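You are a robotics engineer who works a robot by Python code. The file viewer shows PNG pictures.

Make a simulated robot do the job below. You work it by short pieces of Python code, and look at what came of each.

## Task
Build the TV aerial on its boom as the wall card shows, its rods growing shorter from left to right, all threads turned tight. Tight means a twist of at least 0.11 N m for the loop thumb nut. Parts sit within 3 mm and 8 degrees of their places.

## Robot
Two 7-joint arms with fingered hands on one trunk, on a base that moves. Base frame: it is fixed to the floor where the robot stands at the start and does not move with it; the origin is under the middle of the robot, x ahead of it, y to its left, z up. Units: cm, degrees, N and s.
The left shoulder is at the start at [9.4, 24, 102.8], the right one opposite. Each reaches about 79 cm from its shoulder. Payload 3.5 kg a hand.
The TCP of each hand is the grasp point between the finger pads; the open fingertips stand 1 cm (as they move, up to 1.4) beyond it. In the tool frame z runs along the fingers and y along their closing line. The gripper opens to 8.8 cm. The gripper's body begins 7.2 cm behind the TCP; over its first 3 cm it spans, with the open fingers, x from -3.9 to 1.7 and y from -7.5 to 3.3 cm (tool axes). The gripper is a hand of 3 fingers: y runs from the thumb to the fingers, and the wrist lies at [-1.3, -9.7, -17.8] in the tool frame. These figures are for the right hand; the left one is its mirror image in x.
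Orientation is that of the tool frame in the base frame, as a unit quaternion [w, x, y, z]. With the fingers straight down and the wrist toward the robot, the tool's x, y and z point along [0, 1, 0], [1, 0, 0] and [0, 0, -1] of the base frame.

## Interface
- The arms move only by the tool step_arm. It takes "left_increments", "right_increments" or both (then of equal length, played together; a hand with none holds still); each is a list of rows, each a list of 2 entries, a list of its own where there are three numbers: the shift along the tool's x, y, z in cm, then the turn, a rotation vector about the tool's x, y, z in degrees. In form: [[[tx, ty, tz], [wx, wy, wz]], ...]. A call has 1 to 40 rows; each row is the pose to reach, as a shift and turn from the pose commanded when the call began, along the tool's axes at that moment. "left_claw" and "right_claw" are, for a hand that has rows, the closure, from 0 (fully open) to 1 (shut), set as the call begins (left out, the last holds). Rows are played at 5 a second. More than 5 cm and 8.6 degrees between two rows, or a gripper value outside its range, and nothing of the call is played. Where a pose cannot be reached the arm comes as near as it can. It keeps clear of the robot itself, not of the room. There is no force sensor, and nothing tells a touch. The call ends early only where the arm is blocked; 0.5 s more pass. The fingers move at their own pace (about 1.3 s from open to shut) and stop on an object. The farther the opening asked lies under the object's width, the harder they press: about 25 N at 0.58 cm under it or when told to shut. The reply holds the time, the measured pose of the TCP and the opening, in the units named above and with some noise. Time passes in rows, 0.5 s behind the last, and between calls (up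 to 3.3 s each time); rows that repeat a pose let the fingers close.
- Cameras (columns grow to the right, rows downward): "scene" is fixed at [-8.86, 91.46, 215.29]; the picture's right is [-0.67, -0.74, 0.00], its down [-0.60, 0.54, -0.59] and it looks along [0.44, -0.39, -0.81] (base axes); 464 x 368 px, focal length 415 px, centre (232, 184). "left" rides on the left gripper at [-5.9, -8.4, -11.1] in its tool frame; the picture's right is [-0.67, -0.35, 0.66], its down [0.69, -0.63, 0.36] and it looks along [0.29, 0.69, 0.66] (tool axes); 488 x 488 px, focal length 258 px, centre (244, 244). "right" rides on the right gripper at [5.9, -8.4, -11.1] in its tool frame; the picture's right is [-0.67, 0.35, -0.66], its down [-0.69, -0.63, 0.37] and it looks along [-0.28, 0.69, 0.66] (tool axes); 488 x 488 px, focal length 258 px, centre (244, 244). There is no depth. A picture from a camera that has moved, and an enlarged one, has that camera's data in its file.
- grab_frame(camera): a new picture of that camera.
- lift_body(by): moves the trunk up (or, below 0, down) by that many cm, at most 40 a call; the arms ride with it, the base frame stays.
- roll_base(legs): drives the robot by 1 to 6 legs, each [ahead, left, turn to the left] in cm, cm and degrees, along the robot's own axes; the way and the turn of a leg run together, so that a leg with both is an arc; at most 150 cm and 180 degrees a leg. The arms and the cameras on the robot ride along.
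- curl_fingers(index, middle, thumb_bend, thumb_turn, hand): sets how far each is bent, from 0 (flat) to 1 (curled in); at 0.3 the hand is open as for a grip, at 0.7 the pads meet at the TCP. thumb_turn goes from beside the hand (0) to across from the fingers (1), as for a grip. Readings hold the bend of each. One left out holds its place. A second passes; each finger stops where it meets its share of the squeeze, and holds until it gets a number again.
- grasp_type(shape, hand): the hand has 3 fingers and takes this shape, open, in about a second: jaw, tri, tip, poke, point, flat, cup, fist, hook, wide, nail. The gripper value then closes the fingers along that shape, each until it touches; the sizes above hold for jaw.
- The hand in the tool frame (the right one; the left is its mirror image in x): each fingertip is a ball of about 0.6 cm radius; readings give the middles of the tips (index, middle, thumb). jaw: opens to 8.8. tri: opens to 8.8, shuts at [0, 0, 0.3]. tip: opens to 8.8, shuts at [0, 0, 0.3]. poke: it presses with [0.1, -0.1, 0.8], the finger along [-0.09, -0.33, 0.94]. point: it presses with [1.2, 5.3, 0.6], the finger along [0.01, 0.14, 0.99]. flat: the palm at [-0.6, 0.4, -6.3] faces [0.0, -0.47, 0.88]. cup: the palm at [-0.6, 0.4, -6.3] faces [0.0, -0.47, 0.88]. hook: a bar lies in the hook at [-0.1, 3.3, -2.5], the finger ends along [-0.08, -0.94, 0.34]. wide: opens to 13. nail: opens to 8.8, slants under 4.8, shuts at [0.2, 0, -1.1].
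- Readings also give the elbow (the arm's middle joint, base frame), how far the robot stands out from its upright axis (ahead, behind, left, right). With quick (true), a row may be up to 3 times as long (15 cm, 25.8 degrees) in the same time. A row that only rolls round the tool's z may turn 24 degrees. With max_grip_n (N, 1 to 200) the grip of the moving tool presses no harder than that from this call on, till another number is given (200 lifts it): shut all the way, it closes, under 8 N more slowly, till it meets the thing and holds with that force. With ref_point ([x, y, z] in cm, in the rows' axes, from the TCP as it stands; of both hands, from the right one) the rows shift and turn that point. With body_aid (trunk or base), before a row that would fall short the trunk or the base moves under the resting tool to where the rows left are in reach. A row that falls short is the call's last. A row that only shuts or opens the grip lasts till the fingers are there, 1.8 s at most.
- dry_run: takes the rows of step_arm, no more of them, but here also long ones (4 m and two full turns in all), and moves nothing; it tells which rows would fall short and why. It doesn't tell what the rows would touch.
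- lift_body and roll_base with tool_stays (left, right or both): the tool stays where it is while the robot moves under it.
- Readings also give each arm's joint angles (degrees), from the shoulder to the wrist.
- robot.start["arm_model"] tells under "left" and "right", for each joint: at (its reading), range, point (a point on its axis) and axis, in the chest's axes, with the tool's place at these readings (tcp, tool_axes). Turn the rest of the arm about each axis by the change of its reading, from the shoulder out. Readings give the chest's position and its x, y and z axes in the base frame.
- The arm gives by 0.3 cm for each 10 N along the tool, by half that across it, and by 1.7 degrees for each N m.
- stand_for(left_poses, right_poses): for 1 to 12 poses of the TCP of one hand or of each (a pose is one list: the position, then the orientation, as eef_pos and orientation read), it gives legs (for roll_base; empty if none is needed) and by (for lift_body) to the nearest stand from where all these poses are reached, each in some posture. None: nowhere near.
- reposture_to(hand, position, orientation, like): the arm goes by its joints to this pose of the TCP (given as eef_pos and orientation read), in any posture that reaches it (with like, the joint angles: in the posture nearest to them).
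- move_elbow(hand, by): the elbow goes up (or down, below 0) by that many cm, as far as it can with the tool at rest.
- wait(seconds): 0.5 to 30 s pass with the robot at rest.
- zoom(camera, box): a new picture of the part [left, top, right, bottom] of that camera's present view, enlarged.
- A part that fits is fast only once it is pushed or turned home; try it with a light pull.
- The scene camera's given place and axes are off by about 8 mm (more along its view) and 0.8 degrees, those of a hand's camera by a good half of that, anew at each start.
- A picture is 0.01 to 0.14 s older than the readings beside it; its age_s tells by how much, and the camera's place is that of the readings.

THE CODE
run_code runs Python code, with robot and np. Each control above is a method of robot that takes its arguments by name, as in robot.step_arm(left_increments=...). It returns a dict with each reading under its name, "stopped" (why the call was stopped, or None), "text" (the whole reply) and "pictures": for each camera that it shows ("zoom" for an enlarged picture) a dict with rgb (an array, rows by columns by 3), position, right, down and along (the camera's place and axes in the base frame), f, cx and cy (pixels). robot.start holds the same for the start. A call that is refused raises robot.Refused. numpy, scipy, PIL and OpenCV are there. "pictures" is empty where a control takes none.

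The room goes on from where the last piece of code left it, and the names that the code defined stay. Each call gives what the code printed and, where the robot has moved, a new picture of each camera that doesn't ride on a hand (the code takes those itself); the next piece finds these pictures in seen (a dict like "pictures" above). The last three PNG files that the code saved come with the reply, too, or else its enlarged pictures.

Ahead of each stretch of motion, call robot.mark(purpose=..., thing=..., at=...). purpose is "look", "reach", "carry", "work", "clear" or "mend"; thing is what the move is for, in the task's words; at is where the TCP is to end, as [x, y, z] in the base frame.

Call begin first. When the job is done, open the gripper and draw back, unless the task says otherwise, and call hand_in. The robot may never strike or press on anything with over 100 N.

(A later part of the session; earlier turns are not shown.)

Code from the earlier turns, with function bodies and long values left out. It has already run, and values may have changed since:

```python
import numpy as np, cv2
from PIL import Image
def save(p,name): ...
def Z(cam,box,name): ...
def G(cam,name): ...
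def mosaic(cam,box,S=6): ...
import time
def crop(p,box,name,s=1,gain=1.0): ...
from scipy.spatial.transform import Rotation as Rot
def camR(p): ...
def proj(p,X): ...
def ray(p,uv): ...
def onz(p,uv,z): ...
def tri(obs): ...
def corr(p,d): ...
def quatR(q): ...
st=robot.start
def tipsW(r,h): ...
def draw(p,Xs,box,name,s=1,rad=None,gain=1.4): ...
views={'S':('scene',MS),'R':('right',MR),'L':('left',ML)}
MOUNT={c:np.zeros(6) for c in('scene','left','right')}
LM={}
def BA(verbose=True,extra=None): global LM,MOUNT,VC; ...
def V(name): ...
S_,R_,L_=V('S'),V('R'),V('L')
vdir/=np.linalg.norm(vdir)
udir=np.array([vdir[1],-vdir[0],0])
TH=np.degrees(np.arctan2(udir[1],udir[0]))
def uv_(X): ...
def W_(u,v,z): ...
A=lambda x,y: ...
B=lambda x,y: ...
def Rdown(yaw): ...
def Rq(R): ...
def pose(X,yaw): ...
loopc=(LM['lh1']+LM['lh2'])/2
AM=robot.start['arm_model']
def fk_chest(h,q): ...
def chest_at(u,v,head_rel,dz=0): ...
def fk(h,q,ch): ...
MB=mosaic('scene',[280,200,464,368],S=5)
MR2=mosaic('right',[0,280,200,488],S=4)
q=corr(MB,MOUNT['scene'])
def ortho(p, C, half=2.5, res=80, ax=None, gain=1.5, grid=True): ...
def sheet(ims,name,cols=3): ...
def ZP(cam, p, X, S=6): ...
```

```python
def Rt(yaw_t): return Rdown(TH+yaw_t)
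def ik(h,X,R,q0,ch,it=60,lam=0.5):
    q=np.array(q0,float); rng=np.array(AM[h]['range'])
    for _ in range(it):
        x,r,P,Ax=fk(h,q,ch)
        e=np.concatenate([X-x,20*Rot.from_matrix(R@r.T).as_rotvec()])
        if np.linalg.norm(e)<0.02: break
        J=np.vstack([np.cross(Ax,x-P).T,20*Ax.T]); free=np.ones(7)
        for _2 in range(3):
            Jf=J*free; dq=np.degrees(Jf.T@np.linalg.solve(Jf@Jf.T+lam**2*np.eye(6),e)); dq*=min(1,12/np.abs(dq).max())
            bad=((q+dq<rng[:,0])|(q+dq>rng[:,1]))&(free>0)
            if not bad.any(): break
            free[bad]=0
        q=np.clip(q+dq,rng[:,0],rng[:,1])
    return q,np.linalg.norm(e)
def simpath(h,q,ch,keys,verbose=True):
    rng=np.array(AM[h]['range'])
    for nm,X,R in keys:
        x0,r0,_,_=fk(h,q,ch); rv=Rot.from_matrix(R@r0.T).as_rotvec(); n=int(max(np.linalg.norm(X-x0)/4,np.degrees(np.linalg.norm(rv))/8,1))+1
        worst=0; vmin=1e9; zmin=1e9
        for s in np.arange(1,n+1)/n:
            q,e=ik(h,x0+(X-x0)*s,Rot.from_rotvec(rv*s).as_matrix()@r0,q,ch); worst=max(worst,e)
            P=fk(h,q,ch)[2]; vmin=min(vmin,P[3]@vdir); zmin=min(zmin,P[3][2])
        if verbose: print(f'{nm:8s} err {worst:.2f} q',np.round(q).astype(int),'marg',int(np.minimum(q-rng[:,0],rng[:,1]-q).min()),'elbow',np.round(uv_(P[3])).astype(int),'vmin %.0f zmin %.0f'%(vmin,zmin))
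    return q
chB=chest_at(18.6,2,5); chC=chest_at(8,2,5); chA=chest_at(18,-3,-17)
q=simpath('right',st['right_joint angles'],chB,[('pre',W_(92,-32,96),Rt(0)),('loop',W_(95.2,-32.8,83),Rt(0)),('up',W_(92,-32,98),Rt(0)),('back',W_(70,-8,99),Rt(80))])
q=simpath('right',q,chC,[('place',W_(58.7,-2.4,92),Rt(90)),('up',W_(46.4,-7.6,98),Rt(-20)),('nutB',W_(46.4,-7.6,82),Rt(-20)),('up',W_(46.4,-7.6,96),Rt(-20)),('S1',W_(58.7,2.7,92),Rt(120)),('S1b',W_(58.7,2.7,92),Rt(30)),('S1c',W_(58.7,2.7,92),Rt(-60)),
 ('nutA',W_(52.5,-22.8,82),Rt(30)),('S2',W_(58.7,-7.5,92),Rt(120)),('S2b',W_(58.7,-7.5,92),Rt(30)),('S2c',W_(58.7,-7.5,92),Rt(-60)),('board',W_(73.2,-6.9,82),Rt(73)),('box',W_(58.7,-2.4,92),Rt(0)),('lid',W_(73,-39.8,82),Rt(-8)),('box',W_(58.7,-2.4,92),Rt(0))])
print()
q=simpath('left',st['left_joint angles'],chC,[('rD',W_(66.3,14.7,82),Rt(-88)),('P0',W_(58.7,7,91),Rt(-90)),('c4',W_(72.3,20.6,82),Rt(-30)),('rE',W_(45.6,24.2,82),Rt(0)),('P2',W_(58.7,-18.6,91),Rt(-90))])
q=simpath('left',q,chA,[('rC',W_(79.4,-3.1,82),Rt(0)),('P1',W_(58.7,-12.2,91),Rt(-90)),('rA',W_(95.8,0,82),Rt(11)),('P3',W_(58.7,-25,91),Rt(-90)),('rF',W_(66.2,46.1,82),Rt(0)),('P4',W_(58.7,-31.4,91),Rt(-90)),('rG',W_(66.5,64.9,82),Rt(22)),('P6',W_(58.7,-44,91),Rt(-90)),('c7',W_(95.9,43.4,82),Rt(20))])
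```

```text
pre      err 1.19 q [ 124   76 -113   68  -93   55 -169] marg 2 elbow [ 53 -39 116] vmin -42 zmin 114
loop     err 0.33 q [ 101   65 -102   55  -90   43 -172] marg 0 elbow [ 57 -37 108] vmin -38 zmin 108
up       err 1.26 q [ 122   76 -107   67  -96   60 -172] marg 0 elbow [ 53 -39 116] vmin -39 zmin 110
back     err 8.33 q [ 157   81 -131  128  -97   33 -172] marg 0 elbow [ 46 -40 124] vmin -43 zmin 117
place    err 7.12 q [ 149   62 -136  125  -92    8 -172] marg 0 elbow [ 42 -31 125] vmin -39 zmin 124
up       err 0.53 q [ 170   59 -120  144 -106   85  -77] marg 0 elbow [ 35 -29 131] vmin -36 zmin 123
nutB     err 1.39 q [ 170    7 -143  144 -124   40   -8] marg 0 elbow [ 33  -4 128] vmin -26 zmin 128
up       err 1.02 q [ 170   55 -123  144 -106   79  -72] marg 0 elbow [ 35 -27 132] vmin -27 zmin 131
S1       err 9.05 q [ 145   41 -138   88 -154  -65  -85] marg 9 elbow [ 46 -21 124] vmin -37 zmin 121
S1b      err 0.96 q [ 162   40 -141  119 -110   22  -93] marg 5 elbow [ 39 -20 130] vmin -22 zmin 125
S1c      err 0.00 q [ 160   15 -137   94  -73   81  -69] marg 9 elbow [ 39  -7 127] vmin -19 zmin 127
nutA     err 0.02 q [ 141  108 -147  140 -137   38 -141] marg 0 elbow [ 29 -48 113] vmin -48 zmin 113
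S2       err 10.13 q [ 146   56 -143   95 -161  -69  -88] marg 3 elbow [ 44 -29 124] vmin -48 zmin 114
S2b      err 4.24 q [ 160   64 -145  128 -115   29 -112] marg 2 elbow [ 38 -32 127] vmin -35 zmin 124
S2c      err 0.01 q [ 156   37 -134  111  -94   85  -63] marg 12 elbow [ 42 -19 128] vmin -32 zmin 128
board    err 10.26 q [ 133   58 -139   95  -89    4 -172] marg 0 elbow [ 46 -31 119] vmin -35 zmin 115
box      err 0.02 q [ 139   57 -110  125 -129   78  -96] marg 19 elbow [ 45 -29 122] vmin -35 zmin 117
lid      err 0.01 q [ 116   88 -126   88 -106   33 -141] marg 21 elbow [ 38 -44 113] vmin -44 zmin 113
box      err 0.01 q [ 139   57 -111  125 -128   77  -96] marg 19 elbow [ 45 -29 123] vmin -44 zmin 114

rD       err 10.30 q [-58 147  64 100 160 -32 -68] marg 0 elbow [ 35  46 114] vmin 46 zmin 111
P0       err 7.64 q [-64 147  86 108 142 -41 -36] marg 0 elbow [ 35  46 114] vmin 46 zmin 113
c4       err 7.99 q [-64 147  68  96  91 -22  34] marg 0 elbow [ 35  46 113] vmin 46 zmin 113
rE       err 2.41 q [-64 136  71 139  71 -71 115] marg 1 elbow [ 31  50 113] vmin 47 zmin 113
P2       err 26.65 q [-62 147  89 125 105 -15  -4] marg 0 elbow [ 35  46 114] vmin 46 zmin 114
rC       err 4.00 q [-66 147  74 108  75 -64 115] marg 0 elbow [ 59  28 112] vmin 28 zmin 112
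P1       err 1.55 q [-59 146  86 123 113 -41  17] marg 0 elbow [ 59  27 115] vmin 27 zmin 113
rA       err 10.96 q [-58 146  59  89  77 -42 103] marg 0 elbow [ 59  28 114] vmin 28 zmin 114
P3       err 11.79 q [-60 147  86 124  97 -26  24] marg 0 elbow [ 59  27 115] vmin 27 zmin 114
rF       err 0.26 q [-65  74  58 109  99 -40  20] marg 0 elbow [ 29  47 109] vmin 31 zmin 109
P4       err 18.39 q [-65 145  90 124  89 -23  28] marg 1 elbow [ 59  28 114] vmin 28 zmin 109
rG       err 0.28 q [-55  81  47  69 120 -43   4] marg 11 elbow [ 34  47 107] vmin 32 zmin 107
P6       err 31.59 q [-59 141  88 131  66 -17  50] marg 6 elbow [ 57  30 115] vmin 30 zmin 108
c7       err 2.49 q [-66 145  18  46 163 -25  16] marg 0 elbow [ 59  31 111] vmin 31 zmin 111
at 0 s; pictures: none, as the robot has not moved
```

```python
def rodr(a,th):
    th=np.asarray(th,float); K=np.array([[0,-a[2],a[1]],[a[2],0,-a[0]],[-a[1],a[0],0]])
    return np.eye(3)+np.sin(th)[...,None,None]*K+(1-np.cos(th))[...,None,None]*(K@K)
def sub1(a,p,q):
    pp=p-(p@a)[...,None]*a; qq=q-(q@a)[...,None]*a
    return np.arctan2(np.cross(pp,qq)@a,(pp*qq).sum(-1))
def sub2(a1,a2,p,q,sg):
    c=a1@a2; al=(c*(p@a2)-q@a1)/(c*c-1); be=(c*(q@a1)-p@a2)/(c*c-1); n=np.cross(a1,a2)
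    g2=((p*p).sum(-1)-al**2-be**2-2*al*be*c)/(n@n); ok=g2>=0
    z=al[...,None]*a1+be[...,None]*a2+sg*np.sqrt(np.maximum(g2,0))[...,None]*n
    return sub1(a1,z,q),sub1(a2,p,z),ok
KM={}
for h in('left','right'):
    X,R,P,Ax=fk_chest(h,np.zeros(7)); u_,s_,vt_=np.linalg.svd(R); KM[h]=(X,u_@vt_,P,Ax,np.array(AM[h]['range']))
def ikall(h,X,R,ch,step=3):
    X0,R0,P,Ax,rng=KM[h]
    Xc=(X-ch[0])@ch[1]; Rc=ch[1].T@R; G_=Rc@R0.T; Wc=Xc+G_@(P[5]-X0)
    q1=np.radians(np.arange(rng[0,0],rng[0,1]+.1,step)); R1=rodr(Ax[0],q1)
    w=np.einsum('nji,j->ni',R1,Wc-P[0])+P[0]-P[1]; d=np.linalg.norm(w,axis=1)
    g=np.radians(np.arange(rng[3,0],rng[3,1]+.1,.5)); wg=rodr(Ax[3],g)@(P[5]-P[3])+P[3]-P[1]; dg=np.linalg.norm(wg,axis=1)
    i0=np.argmax(dg); ok0=(d<=dg[i0])&(d>=dg[-1]); q4=np.interp(-d,-dg[i0:],g[i0:])
    R4=rodr(Ax[3],q4); p=R4@(P[5]-P[3])+P[3]-P[1]; out=[]
    for s1 in(1,-1):
        q2,q3,ok1=sub2(Ax[1],Ax[2],p,w,s1)
        R12=R1@rodr(Ax[1],q2); R123=R12@rodr(Ax[2],q3); R14=R123@R4
        El=np.einsum('nij,nj->ni',R1,np.einsum('nij,j->ni',rodr(Ax[1],q2)@rodr(Ax[2],q3),P[3]-P[1])+P[1]-P[0])+P[0]
        Rw=np.swapaxes(R14,1,2)@G_
        for s2 in(1,-1):
            q5,q6,ok2=sub2(Ax[4],Ax[5],np.broadcast_to(Ax[6],(len(q1),3)),Rw@Ax[6],s2)
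            R7=np.swapaxes(rodr(Ax[4],q5)@rodr(Ax[5],q6),1,2)@Rw; e=np.cross(Ax[6],Ax[5])
            q7=sub1(Ax[6],np.broadcast_to(e,(len(q1),3)),R7@e)
            Q=np.degrees(np.stack([q1,q2,q3,q4,q5,q6,q7],1)); m=np.minimum(Q-rng[:,0],rng[:,1]-Q).min(1)
            k=ok0&ok1&ok2&(m>=0)
            out.append(np.hstack([Q,m[:,None],ch[0]+El@ch[1].T])[k])
    return np.vstack(out)
def summ(h,nm,X,R,ch):
    a=ikall(h,X,R,ch); s=f'{nm:7s}'
    for sg in(1,-1):
        b=a[(a[:,5]*sg>0)&(a[:,10]>93)]
        if len(b)==0: s+=' | none'.ljust(78); continue
        k=np.argmax(b[:,7]); s+=(f' | q1 {b[:,0].min():.0f}..{b[:,0].max():.0f} best {np.round(b[k,:7]).astype(int).tolist()} m{b[k,7]:.0f} el{np.round(uv_(b[k,8:])).astype(int).tolist()}').ljust(78)
    print(s)
for nm,X,y in [('loop',(95.2,-32.8,83),0),('up',(92,-32,98),0),('back',(70,-8,99),80)]: summ('right',nm,W_(*X),Rt(y),chB)
for nm,X,y in [('place',(58.7,-2.4,92),90),('nutB',(46.4,-7.6,82),-20),('nutA',(52.5,-22.8,82),30),('board',(73.2,-6.9,82),73),('lid',(73,-39.8,82),-8)]+[('S1 %d'%y,(58.7,2.7,92),y) for y in range(-120,181,30)]: summ('right',nm,W_(*X),Rt(y),chC)
print()
for nm,X,y in [('rD',(66.3,14.7,82),-88),('P0',(58.7,7,91),-90),('rE',(45.6,24.2,82),0),('P2',(58.7,-18.6,91),-90)]: summ('left',nm,W_(*X),Rt(y),chC)
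for nm,X,y in [('rC',(79.4,-3.1,82),0),('P1',(58.7,-12.2,91),-90),('rA',(95.8,0,82),11),('rF',(66.2,46.1,82),0),('P4',(58.7,-31.4,91),-90),('rG',(66.5,64.9,82),22),('P6',(58.7,-44,91),-90),('c7',(95.9,43.4,82),20)]: summ('left',nm,W_(*X),Rt(y),chA)
```

```text
loop    | q1 72..117 best [87, 15, 70, 53, 125, 88, 119] m38 el[61, -20, 96]          | q1 72..117 best [96, 65, -90, 53, 108, -49, 30] m51 el[57, -37, 106]       
up      | q1 81..138 best [93, 20, 53, 63, 116, 119, 111] m43 el[62, -20, 100]        | q1 81..138 best [96, 72, -59, 64, 102, -82, 43] m62 el[55, -40, 109]       
back    | q1 -66..159 best [75, 54, -18, 106, -124, 116, 129] m38 el[57, -36, 98]     | q1 -66..159 best [78, 60, -25, 106, 134, -106, 21] m30 el[57, -38, 101]    
place   | q1 72..153 best [72, 46, -26, 106, -124, 108, 125] m38 el[47, -33, 95]      | q1 72..153 best [72, 46, -26, 106, 125, -108, 14] m38 el[47, -33, 95]      
nutB    | none                                                                        | none                                                                       
nutA    | q1 -66..138 best [-54, 112, 53, 134, -129, 38, -143] m10 el[28, -48, 113]   | q1 -66..138 best [-54, 112, 53, 134, 71, -38, 56] m10 el[28, -48, 113]     
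board   | q1 72..126 best [102, 57, -93, 74, -65, 52, 121] m51 el[49, -33, 107]       | q1 72..126 best [72, 43, -33, 73, 109, -89, -9] m55 el[48, -31, 94]        
lid     | q1 -66..129 best [108, 10, 114, 88, 104, 80, 85] m33 el[51, -14, 104]       | q1 -66..129 best [42, 70, -11, 87, 78, -82, 51] m57 el[36, -46, 94]        
S1 -120 | q1 123..147 best [135, 22, -115, 67, -94, 135, -49] m29 el[48, -11, 118]    | q1 147..147 best [147, 12, -141, 67, -162, -119, -153] m2 el[43, -6, 121]  
S1 -90  | q1 123..156 best [135, 25, -108, 80, -110, 130, -63] m34 el[48, -13, 119]   | none                                                                       
S1 -60  | q1 120..165 best [132, 32, -100, 95, -127, 126, -76] m37 el[49, -17, 119]   | q1 117..165 best [123, 32, -88, 95, 147, -143, -155] m17 el[50, -18, 115]  
S1 -30  | q1 114..168 best [135, 39, -102, 109, -127, 105, -84] m35 el[48, -20, 121]  | q1 105..168 best [150, 33, -120, 108, 120, -83, 153] m19 el[43, -16, 126]  
S1 0    | q1 87..168 best [141, 47, -110, 118, -124, 76, -93] m26 el[46, -24, 123]    | q1 87..168 best [96, 42, -58, 117, 105, -135, 141] m27 el[51, -27, 104]    
S1 30   | q1 84..165 best [144, 53, -118, 120, -118, 47, -111] m24 el[44, -27, 124]   | q1 78..165 best [78, 38, -36, 119, 95, -126, 95] m25 el[49, -28, 95]       
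S1 60   | q1 75..159 best [135, 60, -112, 115, -91, 35, -163] m9 el[45, -31, 121]     | q1 75..156 best [75, 40, -32, 114, 102, -108, 52] m30 el[49, -30, 94]      
S1 90   | q1 75..153 best [78, 41, -33, 102, -124, 103, 132] m40 el[49, -30, 96]      | q1 75..153 best [75, 36, -27, 102, 119, -111, 19] m42 el[49, -28, 94]      
S1 120  | q1 78..147 best [87, 42, -44, 88, -107, 108, 96] m56 el[51, -28, 100]       | q1 78..147 best [81, 34, -31, 88, 141, -123, -5] m23 el[50, -26, 96]       
S1 150  | q1 87..144 best [111, 43, -81, 75, -76, 107, 55] m57 el[51, -25, 110]       | q1 90..144 best [138, 35, -131, 74, -154, -92, -91] m10 el[48, -18, 121]   
S1 180  | q1 102..141 best [123, 33, -101, 64, -75, 124, 12] m40 el[50, -18, 114]     | q1 129..141 best [138, 24, -134, 63, -147, -115, -104] m13 el[47, -13, 119]

rD      | q1 75..129 best [93, 49, -74, 76, -81, 72, 104] m68 el[44, 41, 103]         | q1 75..129 best [75, 37, -37, 75, 120, -99, -20] m44 el[43, 38, 93]        
P0      | q1 78..150 best [84, 40, -42, 95, -115, 97, 124] m48 el[45, 38, 98]         | q1 78..150 best [78, 32, -30, 95, 122, -111, 9] m42 el[44, 36, 94]         
rE      | none                                                                        | none                                                                       
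P2      | q1 96..147 best [123, 7, -87, 53, -67, 60, 132] m30 el[46, 16, 111]         | q1 96..147 best [117, 6, -76, 53, 132, -67, -10] m29 el[46, 16, 108]       
rC      | q1 87..141 best [123, 59, -118, 110, -139, 69, -91] m25 el[64, 21, 116]     | q1 69..141 best [69, 51, -45, 109, 77, -117, 115] m35 el[63, 25, 94]       
P1      | q1 72..162 best [72, 44, -33, 128, -135, 104, 161] m11 el[64, 22, 94]       | q1 72..162 best [72, 44, -33, 128, 110, -104, 46] m16 el[64, 22, 94]       
rA      | q1 87..123 best [108, 50, -104, 64, -124, 66, -120] m40 el[66, 18, 108]     | q1 75..123 best [96, 50, -80, 64, 81, -78, 94] m62 el[66, 20, 104]         
rF      | q1 -45..168 best [93, 39, 114, 111, 85, 130, 22] m33 el[66, 20, 101]        | q1 -66..168 best [-30, 57, 55, 110, 95, -78, 25] m34 el[28, 46, 94]        
P4      | q1 84..162 best [150, 21, -125, 92, -20, 18, 150] m20 el[55, 2, 125]        | q1 84..162 best [111, 29, -74, 93, 103, -64, 36] m51 el[65, 7, 109]        
rG      | q1 -66..168 best [60, 57, 110, 72, 117, 114, 74] m37 el[58, 34, 94]         | q1 -66..168 best [-18, 63, 60, 71, 90, -80, 14] m48 el[34, 46, 94]         
P6      | q1 99..150 best [141, -1, -122, 50, -24, 41, 146] m22 el[52, -8, 116]       | q1 96..150 best [126, 3, -91, 50, 130, -53, 11] m26 el[56, -6, 111]        
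c7      | q1 63..105 best [84, 40, 90, 44, 114, 75, 129] m42 el[65, 22, 98]           | q1 57..105 best [84, 83, -90, 44, 114, -47, 33] m42 el[59, 36, 106]
at 0 s; pictures: none, as the robot has not moved
```

```python
def lst(h,nm,X,R,ch,sg,step=6,f=lambda a:a[:,2]<0):
    a=ikall(h,X,R,ch,step); a=a[(a[:,5]*sg>0)&f(a)&(a[:,10]>100)]
    print(nm)
    for r in a[np.argsort(a[:,2])]: print('   ',np.round(r[:7]).astype(int).tolist(),'m%.0f'%r[7],np.round(uv_(r[8:])).astype(int).tolist())
lst('right','loop',W_(95.2,-32.8,83),Rt(0),chB,1,3)
lst('right','loop v-3',W_(95.2,-32.8,83),Rt(0),chest_at(18.2,-3,10),1,3)
lst('right','loopup',W_(92,-32.8,97),Rt(0),chB,1)
lst('right','place-90 B',W_(58.7,-2.4,92),Rt(-90),chB,1)
lst('right','place-90 C',W_(58.7,-2.4,92),Rt(-90),chC,1)
lst('right','lid C',W_(73,-39.8,82),Rt(-8),chC,1)
for u in(8,4,0):
    lst('right','nutB %d'%u,W_(46.4,-7.6,82),Rt(-20),chest_at(u,2,5),1)
    lst('right','nutA %d'%u,W_(52.5,-22.8,82),Rt(-30),chest_at(u,2,5),1)
```

```text
loop
    [117, 57, -144, 52, -39, 29, 171] m1 [59, -32, 112]
loop v-3
    [120, 63, -141, 63, -61, 27, -166] m6 [60, -36, 114]
    [117, 66, -134, 63, -71, 30, -163] m9 [60, -37, 113]
    [114, 68, -127, 64, -79, 33, -161] m11 [59, -38, 112]
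    [111, 69, -120, 64, -85, 36, -160] m12 [59, -39, 111]
    [108, 70, -114, 64, -90, 39, -160] m12 [59, -40, 110]
    [105, 71, -108, 64, -95, 41, -160] m12 [59, -40, 110]
    [102, 71, -103, 64, -99, 44, -161] m11 [59, -41, 109]
    [99, 72, -97, 64, -102, 46, -161] m11 [59, -41, 108]
    [96, 72, -91, 64, -106, 49, -162] m10 [58, -41, 107]
    [93, 72, -86, 64, -109, 51, -163] m9 [58, -42, 106]
    [90, 72, -80, 64, -113, 54, -164] m8 [58, -42, 106]
    [87, 71, -75, 64, -116, 56, -165] m7 [58, -42, 105]
    [84, 70, -69, 64, -120, 59, -167] m5 [58, -42, 104]
    [81, 70, -63, 64, -123, 61, -168] m4 [58, -42, 103]
    [78, 68, -57, 64, -127, 64, -170] m2 [58, -42, 102]
loopup
    [84, 66, -35, 63, -143, 92, 168] m4 [56, -39, 104]
place-90 B
    [168, 19, -136, 111, -58, 85, -46] m2 [46, -9, 130]
    [162, 25, -129, 111, -68, 92, -41] m8 [49, -12, 129]
    [156, 29, -122, 112, -77, 99, -38] m14 [52, -14, 128]
    [150, 33, -116, 112, -85, 107, -37] m20 [54, -16, 126]
    [144, 35, -109, 112, -93, 115, -37] m26 [56, -18, 124]
    [138, 37, -102, 112, -101, 123, -38] m32 [58, -19, 122]
    [132, 38, -96, 112, -110, 132, -40] m32 [59, -20, 119]
    [126, 38, -89, 112, -120, 143, -45] m21 [60, -20, 117]
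    [120, 38, -83, 112, -134, 156, -53] m8 [61, -21, 114]
place-90 C
    [156, 19, -141, 90, -68, 95, -60] m6 [41, -9, 126]
    [150, 25, -131, 90, -81, 104, -57] m16 [43, -13, 125]
    [144, 30, -122, 90, -94, 113, -57] m25 [46, -15, 123]
    [138, 33, -113, 90, -105, 122, -58] m32 [47, -17, 121]
    [132, 35, -105, 91, -117, 133, -62] m31 [49, -19, 119]
    [126, 37, -96, 91, -130, 144, -68] m20 [50, -20, 116]
    [120, 37, -88, 91, -149, 160, -80] m4 [51, -20, 114]
lid C
    [126, 84, -141, 87, -100, 27, -138] m6 [39, -43, 115]
    [120, 87, -132, 88, -104, 31, -140] m15 [38, -44, 114]
    [114, 89, -123, 88, -107, 35, -142] m24 [38, -44, 113]
    [108, 90, -114, 88, -110, 38, -144] m28 [38, -45, 112]
    [102, 91, -106, 88, -112, 40, -145] m27 [37, -45, 111]
    [96, 91, -98, 89, -114, 43, -147] m25 [37, -46, 110]
    [90, 91, -90, 89, -116, 45, -148] m24 [37, -46, 109]
    [84, 91, -82, 89, -117, 48, -150] m22 [37, -46, 108]
    [78, 91, -74, 88, -119, 50, -151] m21 [36, -47, 107]
    [72, 90, -66, 88, -121, 53, -153] m19 [36, -47, 106]
    [66, 89, -58, 88, -124, 56, -155] m17 [36, -47, 105]
    [60, 87, -49, 88, -126, 59, -157] m15 [36, -47, 104]
    [54, 84, -39, 88, -130, 64, -161] m11 [36, -47, 102]
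nutB 8
nutA 8
nutB 4
    [156, 27, -143, 140, -133, 57, -29] m4 [38, -14, 127]
    [150, 34, -137, 140, -136, 67, -38] m4 [40, -17, 126]
    [144, 40, -131, 141, -139, 77, -46] m3 [42, -21, 124]
    [138, 45, -125, 141, -142, 85, -53] m3 [43, -23, 121]
    [132, 48, -119, 141, -146, 93, -59] m3 [44, -26, 119]
    [126, 51, -113, 141, -150, 101, -65] m3 [45, -27, 117]
    [120, 53, -107, 142, -155, 108, -71] m2 [45, -29, 114]
    [114, 54, -101, 142, -159, 114, -78] m2 [45, -30, 112]
nutA 4
    [138, 76, -141, 137, -151, 78, -71] m6 [37, -39, 119]
    [132, 80, -134, 138, -153, 83, -76] m6 [36, -41, 117]
    [126, 82, -126, 138, -155, 87, -81] m6 [36, -42, 116]
    [120, 84, -119, 138, -156, 91, -84] m6 [36, -43, 114]
    [114, 86, -112, 138, -158, 94, -87] m6 [36, -43, 113]
    [108, 86, -105, 138, -159, 96, -90] m5 [35, -44, 112]
    [102, 87, -98, 138, -160, 99, -93] m4 [35, -44, 111]
    [96, 87, -91, 138, -161, 102, -96] m3 [35, -45, 110]
    [90, 87, -84, 138, -163, 104, -99] m1 [35, -45, 109]
nutB 0
    [150, 35, -141, 133, -133, 61, -43] m6 [36, -18, 126]
    [144, 41, -134, 134, -136, 71, -51] m10 [38, -21, 124]
    [138, 46, -128, 134, -140, 80, -58] m10 [39, -24, 121]
    [132, 50, -121, 134, -144, 87, -64] m10 [40, -27, 119]
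    [126, 53, -115, 134, -148, 94, -70] m10 [40, -28, 117]
    [120, 55, -108, 135, -152, 101, -76] m9 [41, -30, 114]
    [114, 56, -102, 135, -156, 107, -82] m8 [41, -31, 112]
    [108, 57, -95, 135, -161, 114, -88] m3 [41, -32, 110]
nutA 0
    [138, 72, -142, 128, -145, 71, -73] m5 [34, -37, 120]
    [132, 76, -134, 129, -147, 77, -78] m13 [34, -39, 118]
    [126, 79, -126, 129, -149, 81, -83] m15 [33, -40, 116]
    [120, 81, -118, 129, -151, 85, -86] m13 [33, -41, 115]
    [114, 82, -111, 129, -153, 89, -90] m11 [33, -42, 113]
    [108, 83, -104, 130, -155, 92, -93] m9 [33, -43, 112]
    [102, 84, -97, 130, -156, 95, -96] m8 [32, -43, 111]
    [96, 84, -89, 130, -158, 98, -99] m6 [32, -44, 109]
    [90, 84, -82, 130, -160, 101, -102] m4 [32, -44, 108]
    [84, 83, -75, 130, -162, 104, -105] m2 [32, -44, 107]
at 0 s; pictures: none, as the robot has not moved
```

```python
def boxd(Pts,lo,hi): return np.linalg.norm(np.maximum(np.maximum(np.array(lo)-Pts,Pts-np.array(hi)),0),axis=-1)
BOX=[((42.6,-51,70),(105,110,82.5)),((44,-46,80),(74,9.5,92.5)),((45,45,80),(64,85,87)),((84,8,80),(103,37,85))]
def envd(Pw):
    T=np.stack([Pw@udir,Pw@vdir,Pw[...,2]],-1)
    d=np.minimum(T[...,1]+51,104.8-T[...,0])
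    for lo,hi in BOX: d=np.minimum(d,boxd(T,lo,hi))
    return d
def clear(h,a,X,R,ch):
    Wr=X+R@np.array([1.27 if h=='left' else -1.27,-9.69,-17.78]); Sh=ch[0]+ch[1]@np.array([3.67,23.5 if h=='left' else -23.5,2])
    s=np.linspace(0,1,7)[:,None,None]; E=a[None,:,8:11]
    Pts=np.concatenate([Sh+(E-Sh)*s,E+(Wr-E)*s]); d=envd(Pts).min(0)-5.5
    C=(Pts[5:]-ch[0])@ch[1]; d2=boxd(C,(-8,-15,-22),(10,15,8)).min(0)-5.5
    return np.minimum(d,d2+2)
def score(h,X,R,ch,sg,step=6):
    a=ikall(h,X,R,ch,step); a=a[(a[:,5]*sg>0)&(a[:,2]<0)&(a[:,0]>40)]
    if len(a)==0: return -99,None
    c=clear(h,a,X,R,ch); s=np.minimum(a[:,7],c*5); k=np.argmax(s)
    return s[k],np.r_[a[k],c[k]]
def show(h,T,ch,sg):
    for nm,X,y in T:
        s,a=score(h,W_(*X),Rt(y),ch,sg,3)
        print(f'{h[0]} {nm:8s}',None if a is None else (np.round(a[:7]).astype(int).tolist(),'m%.0f cl%.1f'%(a[7],a[11]),np.round(uv_(a[8:11])).astype(int).tolist()))
def search(TT,us,vs,hs,dzs,top=5):
    out=[]
    for u in us:
     for v in vs:
      for hd in hs:
       for dz in dzs:
        ch=chest_at(u,v,hd,dz); w=99
        for h,sg,T in TT:
            for nm,X,y in T:
                w=min(w,score(h,W_(*X),Rt(y),ch,sg)[0])
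                if w<0: break
            if w<0: break
        out.append((round(w,1),u,v,hd,dz))
    out.sort(reverse=True); print(out[:top])
TRc=[('nutB',(46.4,-7.6,82),-20),('nutA',(52.5,-22.8,82),0),('place',(58.7,-2.4,92),90),('board',(73.2,-6.9,82),73),('box',(58.7,-2.4,92),0),('lid',(73,-39.8,82),-8)]+[('S1 %d'%y,(58.7,2.7,92),y) for y in (-20,50,120)]+[('S2 %d'%y,(58.7,-7.5,92),y) for y in (-20,50,120)]
t=time.time()
search([('right',-1,TRc)],[-2,2,6,10],[0,5,10],[-15,0,15],[0,8,16]); print(time.time()-t)
TRp=[('nutB',(46.4,-7.6,82),-20),('nutA',(52.5,-22.8,82),0),('place',(58.7,-2.4,92),-90),('box',(58.7,-2.4,92),0),('lid',(73,-39.8,82),-8)]+[('S1 %d'%y,(58.7,2.7,92),y) for y in (-110,-40,30)]+[('S2 %d'%y,(58.7,-7.5,92),y) for y in (-110,-40,30)]
search([('right',1,TRp)],[-2,2,6,10],[0,5,10],[-15,0,15],[0,8,16])
```

```text
[(np.float64(8.9), 10, 5, 0, 16), (np.float64(8.9), 10, 0, 0, 16), (np.float64(8.9), 6, 10, 0, 16), (np.float64(8.9), 6, 5, 0, 16), (np.float64(8.9), 6, 0, 0, 16)]
4.417868614196777
[(np.float64(8.9), 2, 10, 0, 8), (np.float64(8.7), 6, 10, -15, 0), (np.float64(8.4), 6, 10, -15, 8), (np.float64(8.0), 10, 5, -15, 0), (np.float64(5.3), 6, 0, 0, 0)]
at 0 s; pictures: none, as the robot has not moved
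```

```python
def clear(h,a,X,R,ch):
    Wr=X+R@np.array([1.27 if h=='left' else -1.27,-9.69,-17.78]); Sh=ch[0]+ch[1]@np.array([3.67,23.5 if h=='left' else -23.5,2])
    s=np.linspace(0,1,7)[:,None,None]; E=a[None,:,8:11]
    Pts=np.concatenate([Sh+(E-Sh)*s,E+(Wr-E)*s]); d=envd(Pts[:10]).min(0)-5.5
    C=(Pts[5:]-ch[0])@ch[1]; d2=boxd(C,(-8,-15,-22),(10,15,8)).min(0)-5.5
    return np.minimum(d,d2+2)
t=time.time()
search([('right',-1,TRc)],[-2,2,6,10,14],[0,5,10],[-15,0,15],[0,8,16],8)
search([('right',1,TRp)],[-2,2,6,10,14],[0,5,10],[-15,0,15],[0,8,16],8)
TLn=[('nutB',(46.4,-7.6,82),-40),('nutA',(52.5,-22.8,82),-60)]+[('S1 %d'%y,(58.7,2.7,92),y) for y in (20,-50,-120)]+[('S2 %d'%y,(58.7,-7.5,92),y) for y in (20,-50,-120)]+[('rD',(66.3,14.7,82),-88),('P0',(58.7,7,91),-90),('rE',(45.6,24.2,82),0),('P2',(58.7,-18.6,91),-90),('board',(73.2,-6.9,82),-107),('box',(58.7,-2.4,92),0)]
search([('left',-1,TLn)],[-2,2,6,10,14],[-10,-5,0,5],[-30,-15,0,15],[0,8,16],8)
TLa=[('rC',(79.4,-3.1,82),0),('P1',(58.7,-12.2,91),-90),('rA',(95.8,0,82),11),('rB',(86.7,1.3,82),-7),('rF',(66.2,46.1,82),0),('P4',(58.7,-31.4,91),-90),('rG',(66.5,64.9,82),22),('c7',(95.9,43.4,82),20),('c4',(72.3,20.6,82),-20),('c2',(83.9,-20.3,82),-35)]
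search([('left',-1,TLa)],[17.8],[-10,-5,0,5],[-30,-20,-10,0],[0,8],8)
search([('left',-1,TLa+[('P6',(58.7,-44,91),-90)])],[17.8],[-10,-7,-4,0],[-40,-30,-20,-10,0],[0,5],8)
print(time.time()-t)
```

```text
[(np.float64(16.2), 6, 5, 0, 16), (np.float64(16.1), 6, 0, 0, 16), (np.float64(15.1), 14, 5, -15, 16), (np.float64(12.1), 6, 10, 0, 16), (np.float64(12.0), 2, 0, 15, 16), (np.float64(11.5), 10, 5, 0, 16), (np.float64(11.4), 14, 10, -15, 16), (np.float64(10.5), 10, 0, 0, 16)]
[(np.float64(9.4), 2, 10, 0, 8), (np.float64(8.7), 6, 10, -15, 0), (np.float64(8.4), 6, 10, -15, 8), (np.float64(8.0), 10, 5, -15, 0), (np.float64(5.3), 6, 0, 0, 0), (np.float64(4.6), 6, 0, 15, 16), (np.float64(4.6), -2, 5, 15, 8), (np.float64(4.4), 10, 10, 0, 16)]
[(np.float64(9.6), 6, -10, -15, 16), (np.float64(6.5), 2, -5, -30, 16), (np.float64(3.7), 2, 0, -30, 16), (np.float64(1.8), -2, -10, -30, 8), (np.float64(0.7), 2, -10, -30, 16), (np.float64(0.6), 14, -5, 0, 16), (np.float64(0.3), 2, -10, -15, 0), (-99, 14, 5, 15, 16)]
[(np.float64(17.6), 17.8, 0, -10, 0), (np.float64(15.6), 17.8, 0, -20, 8), (np.float64(13.8), 17.8, 5, -20, 8), (np.float64(11.2), 17.8, -5, -20, 8), (np.float64(10.8), 17.8, -5, -10, 0), (np.float64(10.2), 17.8, -5, -20, 0), (np.float64(8.2), 17.8, 0, -30, 8), (np.float64(7.4), 17.8, 0, -20, 0)]
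[(np.float64(14.0), 17.8, -4, -10, 0), (np.float64(13.0), 17.8, 0, -20, 5), (np.float64(11.8), 17.8, -4, -20, 5), (np.float64(9.5), 17.8, -4, -20, 0), (np.float64(9.0), 17.8, -7, -20, 0), (np.float64(8.6), 17.8, -7, -20, 5), (np.float64(7.8), 17.8, 0, -30, 5), (np.float64(7.4), 17.8, 0, -20, 0)]
26.21927833557129
at 0 s; pictures: none, as the robot has not moved
```

```python
print('C (6,3,0,16)'); ch=chest_at(6,3,0,16); show('right',TRc,ch,-1); show('left',[t for t in TLn if t[0] in('rD','P0','rE','P2')]+[('rC',(79.4,-3.1,82),0),('c4',(72.3,20.6,82),-20)],ch,-1)
print('C (12,5,-12,16)'); ch=chest_at(12,5,-12,16); show('right',TRc,ch,-1); show('left',[t for t in TLn if t[0] in('rD','P0','rE','P2')]+[('rC',(79.4,-3.1,82),0),('c4',(72.3,20.6,82),-20)],ch,-1)
print('A (17.8,-3,-13,2)'); ch=chest_at(17.8,-3,-13,2); show('left',TLa+[('P6',(58.7,-44,91),-90),('rE',(45.6,24.2,82),0),('rE',(45.6,24.2,82),-180),('P0',(58.7,7,91),-90),('rD',(66.3,14.7,82),-88)],ch,-1)
for dz in(0,8,16):
    print('B',dz); show('right',[('loop',(95.2,-32.8,83),0),('loopup',(92,-32.8,97),0),('c3',(79.5,-47,82),-60)],chest_at(18,0,12,dz),-1)
```

```text
C (6,3,0,16)
r nutB     ([42, 34, -61, 126, 53, -137, 144], 'm18 cl6.2', [31, -33, 96])
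r nutA     ([99, 69, -129, 124, 25, -60, 139], 'm18 cl4.0', [39, -41, 122])
r place    ([72, 46, -55, 93, 112, -74, -17], 'm51 cl10.9', [42, -35, 109])
r board    ([81, 27, -67, 34, 130, -62, -51], 'm32 cl7.9', [45, -24, 109])
r box      ([66, 36, -54, 113, 65, -116, 112], 'm31 cl6.6', [41, -31, 104])
r lid      ([90, 62, -117, 61, 88, -16, 52], 'm30 cl5.9', [41, -40, 118])
r S1 -20   ([75, 23, -61, 101, 77, -138, 147], 'm25 cl7.7', [44, -23, 106])
r S1 50    ([69, 38, -54, 105, 72, -77, 46], 'm39 cl8.4', [42, -32, 106])
r S1 120   ([75, 27, -46, 72, 125, -103, -37], 'm39 cl8.9', [44, -25, 107])
r S2 -20   ([66, 39, -55, 114, 74, -132, 138], 'm30 cl7.5', [41, -33, 105])
r S2 50    ([54, 48, -37, 111, 80, -81, 31], 'm33 cl7.4', [36, -38, 104])
r S2 120   ([66, 37, -36, 80, 130, -114, -37], 'm34 cl7.6', [42, -32, 105])
l rD       ([63, 31, -37, 59, 108, -84, -43], 'm54 cl13.5', [41, 35, 103])
l P0       ([60, 31, -34, 91, 103, -95, -11], 'm53 cl12.6', [40, 36, 102])
l rE       ([102, 58, -138, 135, 27, -81, 161], 'm9 cl16.9', [43, 43, 122])
l P2       ([105, 3, -92, 46, 135, -48, -27], 'm26 cl14.7', [45, 14, 117])
l rC       None
l c4       ([72, 48, -69, 74, 66, -46, 46], 'm70 cl15.6', [42, 41, 109])
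C (12,5,-12,16)
r nutB     ([42, 28, -68, 127, 48, -138, 139], 'm17 cl7.0', [30, -33, 94])
r nutA     ([102, 59, -130, 125, 24, -61, 139], 'm17 cl3.5', [40, -42, 122])
r place    ([75, 36, -58, 95, 110, -76, -15], 'm49 cl10.2', [42, -35, 108])
r board    ([84, 20, -74, 41, 128, -59, -48], 'm36 cl7.9', [46, -26, 109])
r box      ([72, 28, -63, 115, 66, -116, 115], 'm29 cl7.1', [42, -31, 105])
r lid      ([96, 53, -121, 64, 81, -16, 58], 'm26 cl5.5', [41, -40, 119])
r S1 -20   ([78, 14, -67, 103, 79, -140, 150], 'm22 cl7.5', [45, -23, 106])
r S1 50    ([72, 29, -59, 107, 71, -80, 46], 'm37 cl7.4', [42, -32, 105])
r S1 120   ([78, 18, -52, 76, 124, -102, -35], 'm40 cl8.7', [45, -26, 107])
r S2 -20   ([69, 30, -60, 116, 75, -136, 139], 'm28 cl6.4', [41, -32, 104])
r S2 50    ([57, 38, -42, 113, 79, -86, 31], 'm31 cl6.3', [36, -37, 102])
r S2 120   ([69, 28, -41, 83, 130, -116, -34], 'm34 cl6.7', [42, -32, 105])
l rD       ([42, 54, -34, 94, 104, -71, -30], 'm50 cl10.4', [46, 43, 103])
l P0       ([42, 45, -26, 117, 98, -92, 3], 'm27 cl8.4', [46, 40, 100])
l rE       None
l P2       ([102, 24, -92, 82, 99, -39, 12], 'm47 cl17.1', [58, 18, 118])
l rC       ([90, 26, -92, 60, 65, -66, 106], 'm49 cl10.4', [57, 21, 112])
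l c4       ([42, 63, -43, 103, 52, -60, 62], 'm41 cl12.3', [45, 46, 106])
A (17.8,-3,-13,2)
l rC       ([111, 54, -104, 104, 77, -76, 123], 'm40 cl11.1', [63, 23, 112])
l P1       ([75, 42, -41, 124, 105, -96, 40], 'm20 cl4.1', [62, 23, 96])
l rA       ([108, 39, -108, 54, 95, -61, 90], 'm39 cl7.9', [65, 16, 109])
l rB       ([99, 59, -90, 91, 76, -66, 92], 'm53 cl10.8', [63, 27, 108])
l rF       ([57, 130, -91, 111, 132, -7, -15], 'm17 cl14.6', [36, 44, 120])
l P4       ([123, 24, -91, 88, 112, -45, 25], 'm47 cl12.3', [61, 6, 115])
l rG       ([105, 123, -136, 71, 150, -27, -20], 'm11 cl14.6', [37, 46, 113])
l c7       ([84, 72, -87, 35, 113, -47, 31], 'm33 cl13.3', [59, 35, 105])
l c4       ([42, 104, -44, 127, 69, -46, 66], 'm17 cl14.6', [46, 45, 111])
l c2       ([111, 29, -102, 65, 92, -47, 63], 'm45 cl8.1', [64, 10, 109])
l P6       ([126, -6, -93, 39, 138, -53, 2], 'm17 cl9.9', [53, -7, 111])
l rE       None
l rE       None
l P0       ([42, 83, -12, 137, 126, -79, 7], 'm7 cl10.1', [50, 43, 102])
l rD       ([42, 95, -38, 119, 131, -56, -36], 'm25 cl13.6', [48, 44, 107])
B 0
r loop     ([102, 76, -106, 63, 111, -41, 34], 'm41 cl7.3', [58, -38, 109])
r loopup   ([129, 84, -120, 71, 119, -56, 37], 'm27 cl5.7', [54, -40, 117])
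r c3       ([129, 97, -142, 94, 86, -68, 122], 'm5 cl0.7', [49, -45, 114])
B 8
r loop     ([90, 71, -101, 58, 105, -33, 34], 'm46 cl8.1', [59, -37, 112])
r loopup   ([120, 83, -121, 75, 111, -44, 40], 'm26 cl5.5', [55, -40, 122])
r c3       ([111, 89, -137, 90, 78, -57, 130], 'm10 cl2.3', [53, -43, 120])
B 16
r loop     ([78, 61, -92, 45, 104, -28, 26], 'm43 cl10.3', [60, -35, 114])
r loopup   ([51, 60, -10, 73, 72, -83, 41], 'm71 cl5.7', [55, -40, 108])
r c3       ([93, 81, -129, 82, 71, -50, 137], 'm18 cl3.9', [56, -42, 122])
at 0 s; pictures: none, as the robot has not moved
```

```python
TRb=[('loop',(95.2,-32.8,83),0),('loopup',(90,-30,97),10),('place',(58.7,-2.4,92),90),('board',(73.2,-6.9,82),73),('box',(58.7,-2.4,92),0),('lid',(73,-39.8,82),-8)]
TLb=[('nutB',(46.4,-7.6,82),-50),('nutA',(52.5,-22.8,82),-60)]+[('S1 %d'%y,(58.7,2.7,92),y) for y in (10,-50,-120)]+[('S2 %d'%y,(58.7,-7.5,92),y) for y in (10,-50,-120)]+[('rD',(66.3,14.7,82),-88),('P0',(58.7,7,91),-90)]
search([('right',-1,TRb),('left',-1,TLb)],[17.8],[-6,-3,0,3,6],[0,6,12,18],[0,5,10,15,20],8)
ch=chest_at(17.8,-1,8,12)
show('right',TRb+[('nutA%d'%y,(52.5,-22.8,82),y) for y in(-90,-45,0,45,90)]+[('nutB%d'%y,(46.4,-7.6,82),y) for y in(-45,0,45,90)]+[('rE',(45.6,24.2,82),0),('P2',(58.7,-18.6,91),90)],ch,-1)
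show('left',TLb+[('rE',(45.6,24.2,82),0),('rE',(45.6,24.2,82),-180),('P2',(58.7,-18.6,91),-90),('rC',(79.4,-3.1,82),0)],ch,-1)
```

```text
[(np.float64(7.5), 17.8, 0, 12, 20), (np.float64(5.2), 17.8, -3, 18, 20), (np.float64(3.7), 17.8, 3, 6, 15), (np.float64(2.8), 17.8, -3, 12, 20), (np.float64(2.1), 17.8, 6, 0, 0), (np.float64(1.6), 17.8, 3, 12, 20), (np.float64(1.6), 17.8, 0, 18, 20), (np.float64(0.7), 17.8, 3, 6, 10)]
r loop     ([84, 58, -90, 46, 101, -35, 30], 'm44 cl8.8', [59, -37, 112])
r loopup   ([117, 75, -121, 78, 112, -34, 32], 'm26 cl4.8', [55, -41, 126])
r place    ([57, 53, -41, 129, 99, -83, 17], 'm15 cl4.5', [54, -39, 103])
r board    ([93, 61, -102, 98, 105, -24, -12], 'm45 cl8.4', [59, -37, 116])
r box      ([102, 45, -91, 139, 90, -121, 168], 'm4 cl12.1', [62, -28, 117])
r lid      ([111, 91, -143, 108, 24, -30, 123], 'm4 cl-1.8', [49, -47, 123])
r nutA-90  ([117, 43, -139, 137, 101, -82, -127], 'm7 cl15.9', [62, -26, 123])
r nutA-45  None
r nutA0    None
r nutA45   None
r nutA90   ([111, 93, -147, 132, 139, -9, -87], 'm0 cl-2.3', [48, -48, 123])
r nutB-45  ([144, -11, -130, 134, 99, -59, -132], 'm10 cl5.4', [49, 2, 127])
r nutB0    None
r nutB45   None
r nutB90   None
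r rE       ([75, -18, -81, 80, 76, -145, 169], 'm3 cl0.9', [48, -3, 99])
r P2       ([132, 92, -145, 131, 138, -25, -59], 'm2 cl-0.9', [48, -46, 127])
l nutB     ([129, 1, -122, 124, 37, -63, 149], 'm20 cl8.1', [53, 12, 123])
l nutA     ([93, -4, -89, 86, 58, -64, 74], 'm19 cl6.0', [53, 14, 106])
l S1 10    ([108, 30, -91, 126, 90, -115, 162], 'm10 cl12.8', [56, 29, 118])
l S1 -50   ([51, 20, -36, 127, 78, -118, 55], 'm17 cl4.4', [44, 32, 92])
l S1 -120  ([69, 28, -44, 102, 125, -109, -16], 'm39 cl12.2', [50, 33, 100])
l S2 10    ([153, 1, -118, 107, 99, -59, 156], 'm16 cl9.0', [47, 8, 133])
l S2 -50   ([66, 13, -52, 114, 70, -108, 65], 'm30 cl6.2', [49, 26, 97])
l S2 -120  ([84, 19, -60, 90, 121, -89, -21], 'm42 cl11.2', [54, 27, 105])
l rD       ([66, 50, -59, 93, 114, -68, -32], 'm50 cl11.3', [46, 43, 104])
l P0       ([51, 26, -28, 116, 108, -116, 9], 'm28 cl5.6', [44, 35, 94])
l rE       None
l rE       ([108, 57, -124, 121, 136, -70, -106], 'm23 cl22.4', [50, 42, 121])
l P2       ([111, 10, -91, 84, 107, -42, 7], 'm33 cl14.7', [56, 18, 117])
l rC       ([96, 11, -90, 62, 66, -70, 100], 'm34 cl8.7', [55, 21, 109])
at 0 s; pictures: none, as the robot has not moved
```

```python
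def vline(obs):
    A_=[];b_=[]
    for p,uv in obs:
        d=ray(p,uv); n=np.array([-d[1],d[0]]); n/=np.linalg.norm(n); A_.append(n); b_.append(n@p['position'][:2])
    x=np.linalg.lstsq(np.array(A_),np.array(b_),rcond=None)[0]; return uv_(np.r_[x,0])
print('corner',vline([(S_,A(450,5)),(R_,(1590,686))]))
X,e=tri([(S_,A(40,352)),(R_,(775,76)),(L_,(203,532))]); print('card corner',uv_(X),e)
sheet([ortho(S_,LM['c3'],half=7,res=40,gain=1.6)],'a.png',cols=1)
def Rtilt(yaw,ty=0,tx=0): return Rt(yaw)@Rot.from_rotvec(np.radians([tx,ty,0])).as_matrix()
print(uv_(Rtilt(0,-20)[:,2]))
for v in (0,3,6):
  ch=chest_at(17.8,v,12,16); print('v',v)
  show('right',[('loop',(95.2,-32.8,83),0)],ch,-1); show('left',[('rD',(66.3,14.7,82),-88),('P0',(58.7,7,91),-90)],ch,-1)
  for y,ty in[(-90,0),(-75,0),(-40,-20),(-20,-25),(0,-25)]:
    for nm,X,yy in[('c3',(79.5,-47,82),y),('P0',(58.7,7,92),30)]:
        s,a=score('right',W_(*X),Rtilt(yy,ty),ch,-1,3)
        print(nm,yy,ty,None if a is None else (np.round(a[:7]).astype(int).tolist(),'m%.0f cl%.1f'%(a[7],a[11]),np.round(uv_(a[8:11])).astype(int).tolist()))
```

```text
corner [104.81 -51.31   0.  ]
card corner [104.71   2.46  91.33] [np.float64(0.07610964861735624), np.float64(0.08242139778956552), np.float64(0.08913816069906853)]
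[ 0.   -0.34 -0.94]
v 0
r loop     ([78, 61, -92, 44, 105, -28, 25], 'm42 cl10.5', [60, -35, 114])
l rD       ([63, 37, -55, 83, 109, -73, -35], 'm55 cl11.4', [44, 41, 103])
l P0       ([48, 16, -29, 108, 100, -118, 1], 'm36 cl7.2', [40, 32, 95])
c3 -90 0 ([90, 73, -123, 70, 98, -69, 150], 'm22 cl6.4', [58, -39, 120])
P0 30 0 ([135, 26, -129, 131, 52, -63, 158], 'm13 cl14.9', [60, -11, 134])
c3 -75 0 ([90, 78, -123, 77, 84, -61, 143], 'm24 cl4.8', [57, -41, 121])
P0 30 0 ([135, 26, -129, 131, 52, -63, 158], 'm13 cl14.9', [60, -11, 134])
c3 -40 -20 ([90, 77, -123, 79, 72, -59, 112], 'm24 cl5.0', [57, -41, 121])
P0 30 -20 ([138, 14, -125, 124, 79, -77, 147], 'm20 cl13.1', [57, -5, 134])
c3 -20 -25 ([90, 80, -125, 85, 54, -51, 105], 'm22 cl3.8', [56, -42, 122])
P0 30 -25 ([138, 11, -124, 122, 84, -81, 145], 'm22 cl12.7', [56, -4, 133])
c3 0 -25 ([93, 84, -133, 88, 28, -35, 105], 'm14 cl2.7', [54, -43, 123])
P0 30 -25 ([138, 11, -124, 122, 84, -81, 145], 'm22 cl12.7', [56, -4, 133])
v 3
r loop     ([75, 61, -87, 38, 114, -30, 12], 'm36 cl10.9', [60, -32, 113])
l rD       ([66, 35, -60, 83, 107, -70, -33], 'm57 cl11.5', [45, 43, 104])
l P0       ([51, 15, -34, 107, 97, -113, 2], 'm37 cl7.8', [42, 35, 96])
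c3 -90 0 ([84, 75, -115, 66, 96, -69, 144], 'm28 cl8.0', [57, -37, 119])
P0 30 0 ([135, 30, -133, 135, 47, -65, 161], 'm9 cl14.5', [60, -10, 135])
c3 -75 0 ([84, 80, -116, 73, 83, -60, 137], 'm31 cl6.5', [55, -39, 120])
P0 30 0 ([135, 30, -133, 135, 47, -65, 161], 'm9 cl14.5', [60, -10, 135])
c3 -40 -20 ([84, 80, -116, 75, 71, -57, 106], 'm31 cl6.6', [56, -39, 120])
P0 30 -20 ([144, 11, -132, 129, 72, -69, 154], 'm15 cl11.8', [55, -1, 136])
c3 -20 -25 ([84, 83, -118, 81, 53, -48, 98], 'm29 cl5.4', [54, -40, 121])
P0 30 -25 ([141, 11, -129, 127, 80, -77, 150], 'm17 cl12.2', [55, -1, 135])
c3 0 -25 ([84, 87, -122, 84, 29, -31, 96], 'm25 cl4.1', [53, -41, 122])
P0 30 -25 ([141, 11, -129, 127, 80, -77, 150], 'm17 cl12.2', [55, -1, 135])
v 6
r loop     ([75, 59, -91, 29, 133, -31, -4], 'm27 cl10.5', [60, -29, 112])
l rD       ([72, 33, -68, 82, 108, -62, -32], 'm56 cl12.7', [47, 44, 106])
l P0       ([60, 20, -46, 104, 95, -96, 2], 'm40 cl8.1', [45, 39, 99])
c3 -90 0 ([42, 69, -35, 60, 70, -96, 135], 'm37 cl7.9', [51, -38, 109])
P0 30 0 ([135, 33, -137, 139, 42, -66, 163], 'm5 cl14.0', [60, -9, 135])
c3 -75 0 ([75, 82, -104, 68, 82, -60, 130], 'm42 cl8.0', [54, -37, 119])
P0 30 0 ([135, 33, -137, 139, 42, -66, 163], 'm5 cl14.0', [60, -9, 135])
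c3 -40 -20 ([75, 82, -104, 71, 70, -56, 98], 'm43 cl8.2', [54, -37, 119])
P0 30 -20 ([144, 13, -135, 134, 67, -70, 159], 'm10 cl11.7', [55, 1, 136])
c3 -20 -25 ([75, 85, -107, 77, 53, -45, 90], 'm40 cl7.1', [53, -38, 120])
P0 30 -25 ([144, 11, -134, 132, 74, -74, 156], 'm12 cl11.3', [55, 2, 136])
c3 0 -25 ([78, 89, -116, 79, 28, -26, 91], 'm31 cl5.8', [52, -39, 121])
P0 30 -25 ([144, 11, -134, 132, 74, -74, 156], 'm12 cl11.3', [55, 2, 136])
at 0 s; pictures: a.png
```

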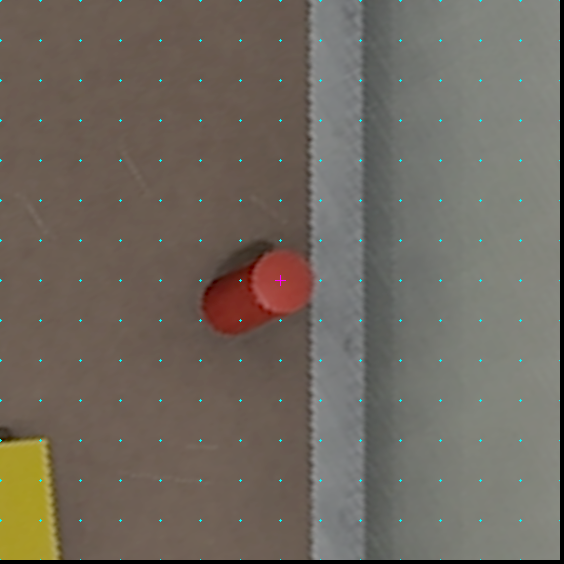

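```python
LOG=[]; cur=dict(robot.start)
def upd(r,show=True):
    global cur
    cur=r; LOG.append({k:v for k,v in r.items() if k!='pictures'})
    if r.get('stopped'): print('STOPPED',r['stopped'])
    if show: print(r['text'])
    return r
def snap(cam,name,lms,S=6):
    base=robot.grab_frame(camera=cam)['pictures'][cam]; views[name]=(cam,base); VC[name]=np.zeros(6)
    q=corr(base,MOUNT[cam]); out={}
    for k in lms:
        X=LM[k]; c=proj(q,X)
        if (X-q['position'])@q['along']>3 and 6<c[0]<482 and 6<c[1]<482: out[k]=ZP(cam,q,X,S)
    SN[name]=out; return out
SN={}
CAL=['rA','rB','rC','rD','rE','rF','rG','nutA','nutB','n3','n4','lh1','lh2','bolt1','bolt2','P0','S1','S2','P1','P2','P3','P4','P5','P6','c1','c2','c3','c4','c5']
snap('left','L0',CAL); snap('right','R0',CAL)
robot.mark(purpose='reach',thing='longest rod',at=[59.1,33.4,98])
r=upd(robot.lift_body(by=16))
snap('left','L1',CAL); snap('right','R1',CAL)
print({k:list(v) for k,v in SN.items()})
```

```text
time_s: 2.5
left_eef_pos: [37.79, 33.14, 124.79]
left_orientation: [0.001, 0.707, 0.707, -0.001]
left_gripper_width: 8.78
left_shape: jaw
left_bend: [0.3, 0.3, 0.3, 0.97]
left_fingertips: [[-0.5, 4.87, 0.23], [0.89, 4.98, 0.29], [-0.04, -4.98, 0.07]]
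left_joint angles: [13.6, 112.5, 25.3, 120.5, 130.5, -92.3, 70.2]
left_elbow: [6.19, 51.15, 133.77]
right_eef_pos: [40.42, -3.55, 132.82]
right_orientation: [-0.003, 0.707, 0.707, -0.001]
right_gripper_width: 8.76
right_shape: jaw
right_bend: [0.3, 0.3, 0.3, 0.97]
right_fingertips: [[0.49, 4.94, 0.21], [-0.9, 4.98, 0.31], [0.05, -4.99, 0.09]]
right_joint angles: [141.2, 54.8, -85.8, 102.7, -108.6, 103.6, -134.7]
right_elbow: [22.7, -32.38, 146.66]
trunk travel left (down, up): [-28.5, 17.0]
robot x, y, heading: [0.28, 0.01, 0.2]
stands out: [46.8, 23.0, 58.9, 38.2]
chest position: [-0.36, 0.15, 120.95]
chest axes: [[0.9968, -0.0001, -0.08], [0.0, 1.0, -0.0012], [0.08, 0.0012, 0.9968]]
{'L0': ['rA', 'rB', 'rC', 'rD', 'rE', 'rF', 'rG', 'n3', 'n4', 'lh1', 'lh2', 'bolt1', 'P0', 'S1', 'S2', 'P1', 'P2', 'c1', 'c2', 'c4', 'c5'], 'R0': ['rA', 'rB', 'rC', 'nutA', 'nutB', 'lh1', 'lh2', 'bolt1', 'bolt2', 'S1', 'S2', 'P1', 'P2', 'P3', 'P4', 'P5', 'P6', 'c1', 'c2', 'c3'], 'L1': ['rA', 'rB', 'rC', 'rD', 'rE', 'rF', 'rG', 'n3', 'n4', 'lh1', 'lh2', 'bolt1', 'P0', 'S1', 'S2', 'P1', 'P2', 'c1', 'c2', 'c3', 'c4', 'c5'], 'R1': ['rA', 'rB', 'rC', 'nutA', 'nutB', 'lh1', 'lh2', 'bolt1', 'bolt2', 'S1', 'S2', 'P1', 'P2', 'P3', 'P4', 'P5', 'P6', 'c1', 'c2', 'c3']}
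at 3 s; pictures: scene, 190_zoom.png, 191_zoom.png, 192_zoom.png
```

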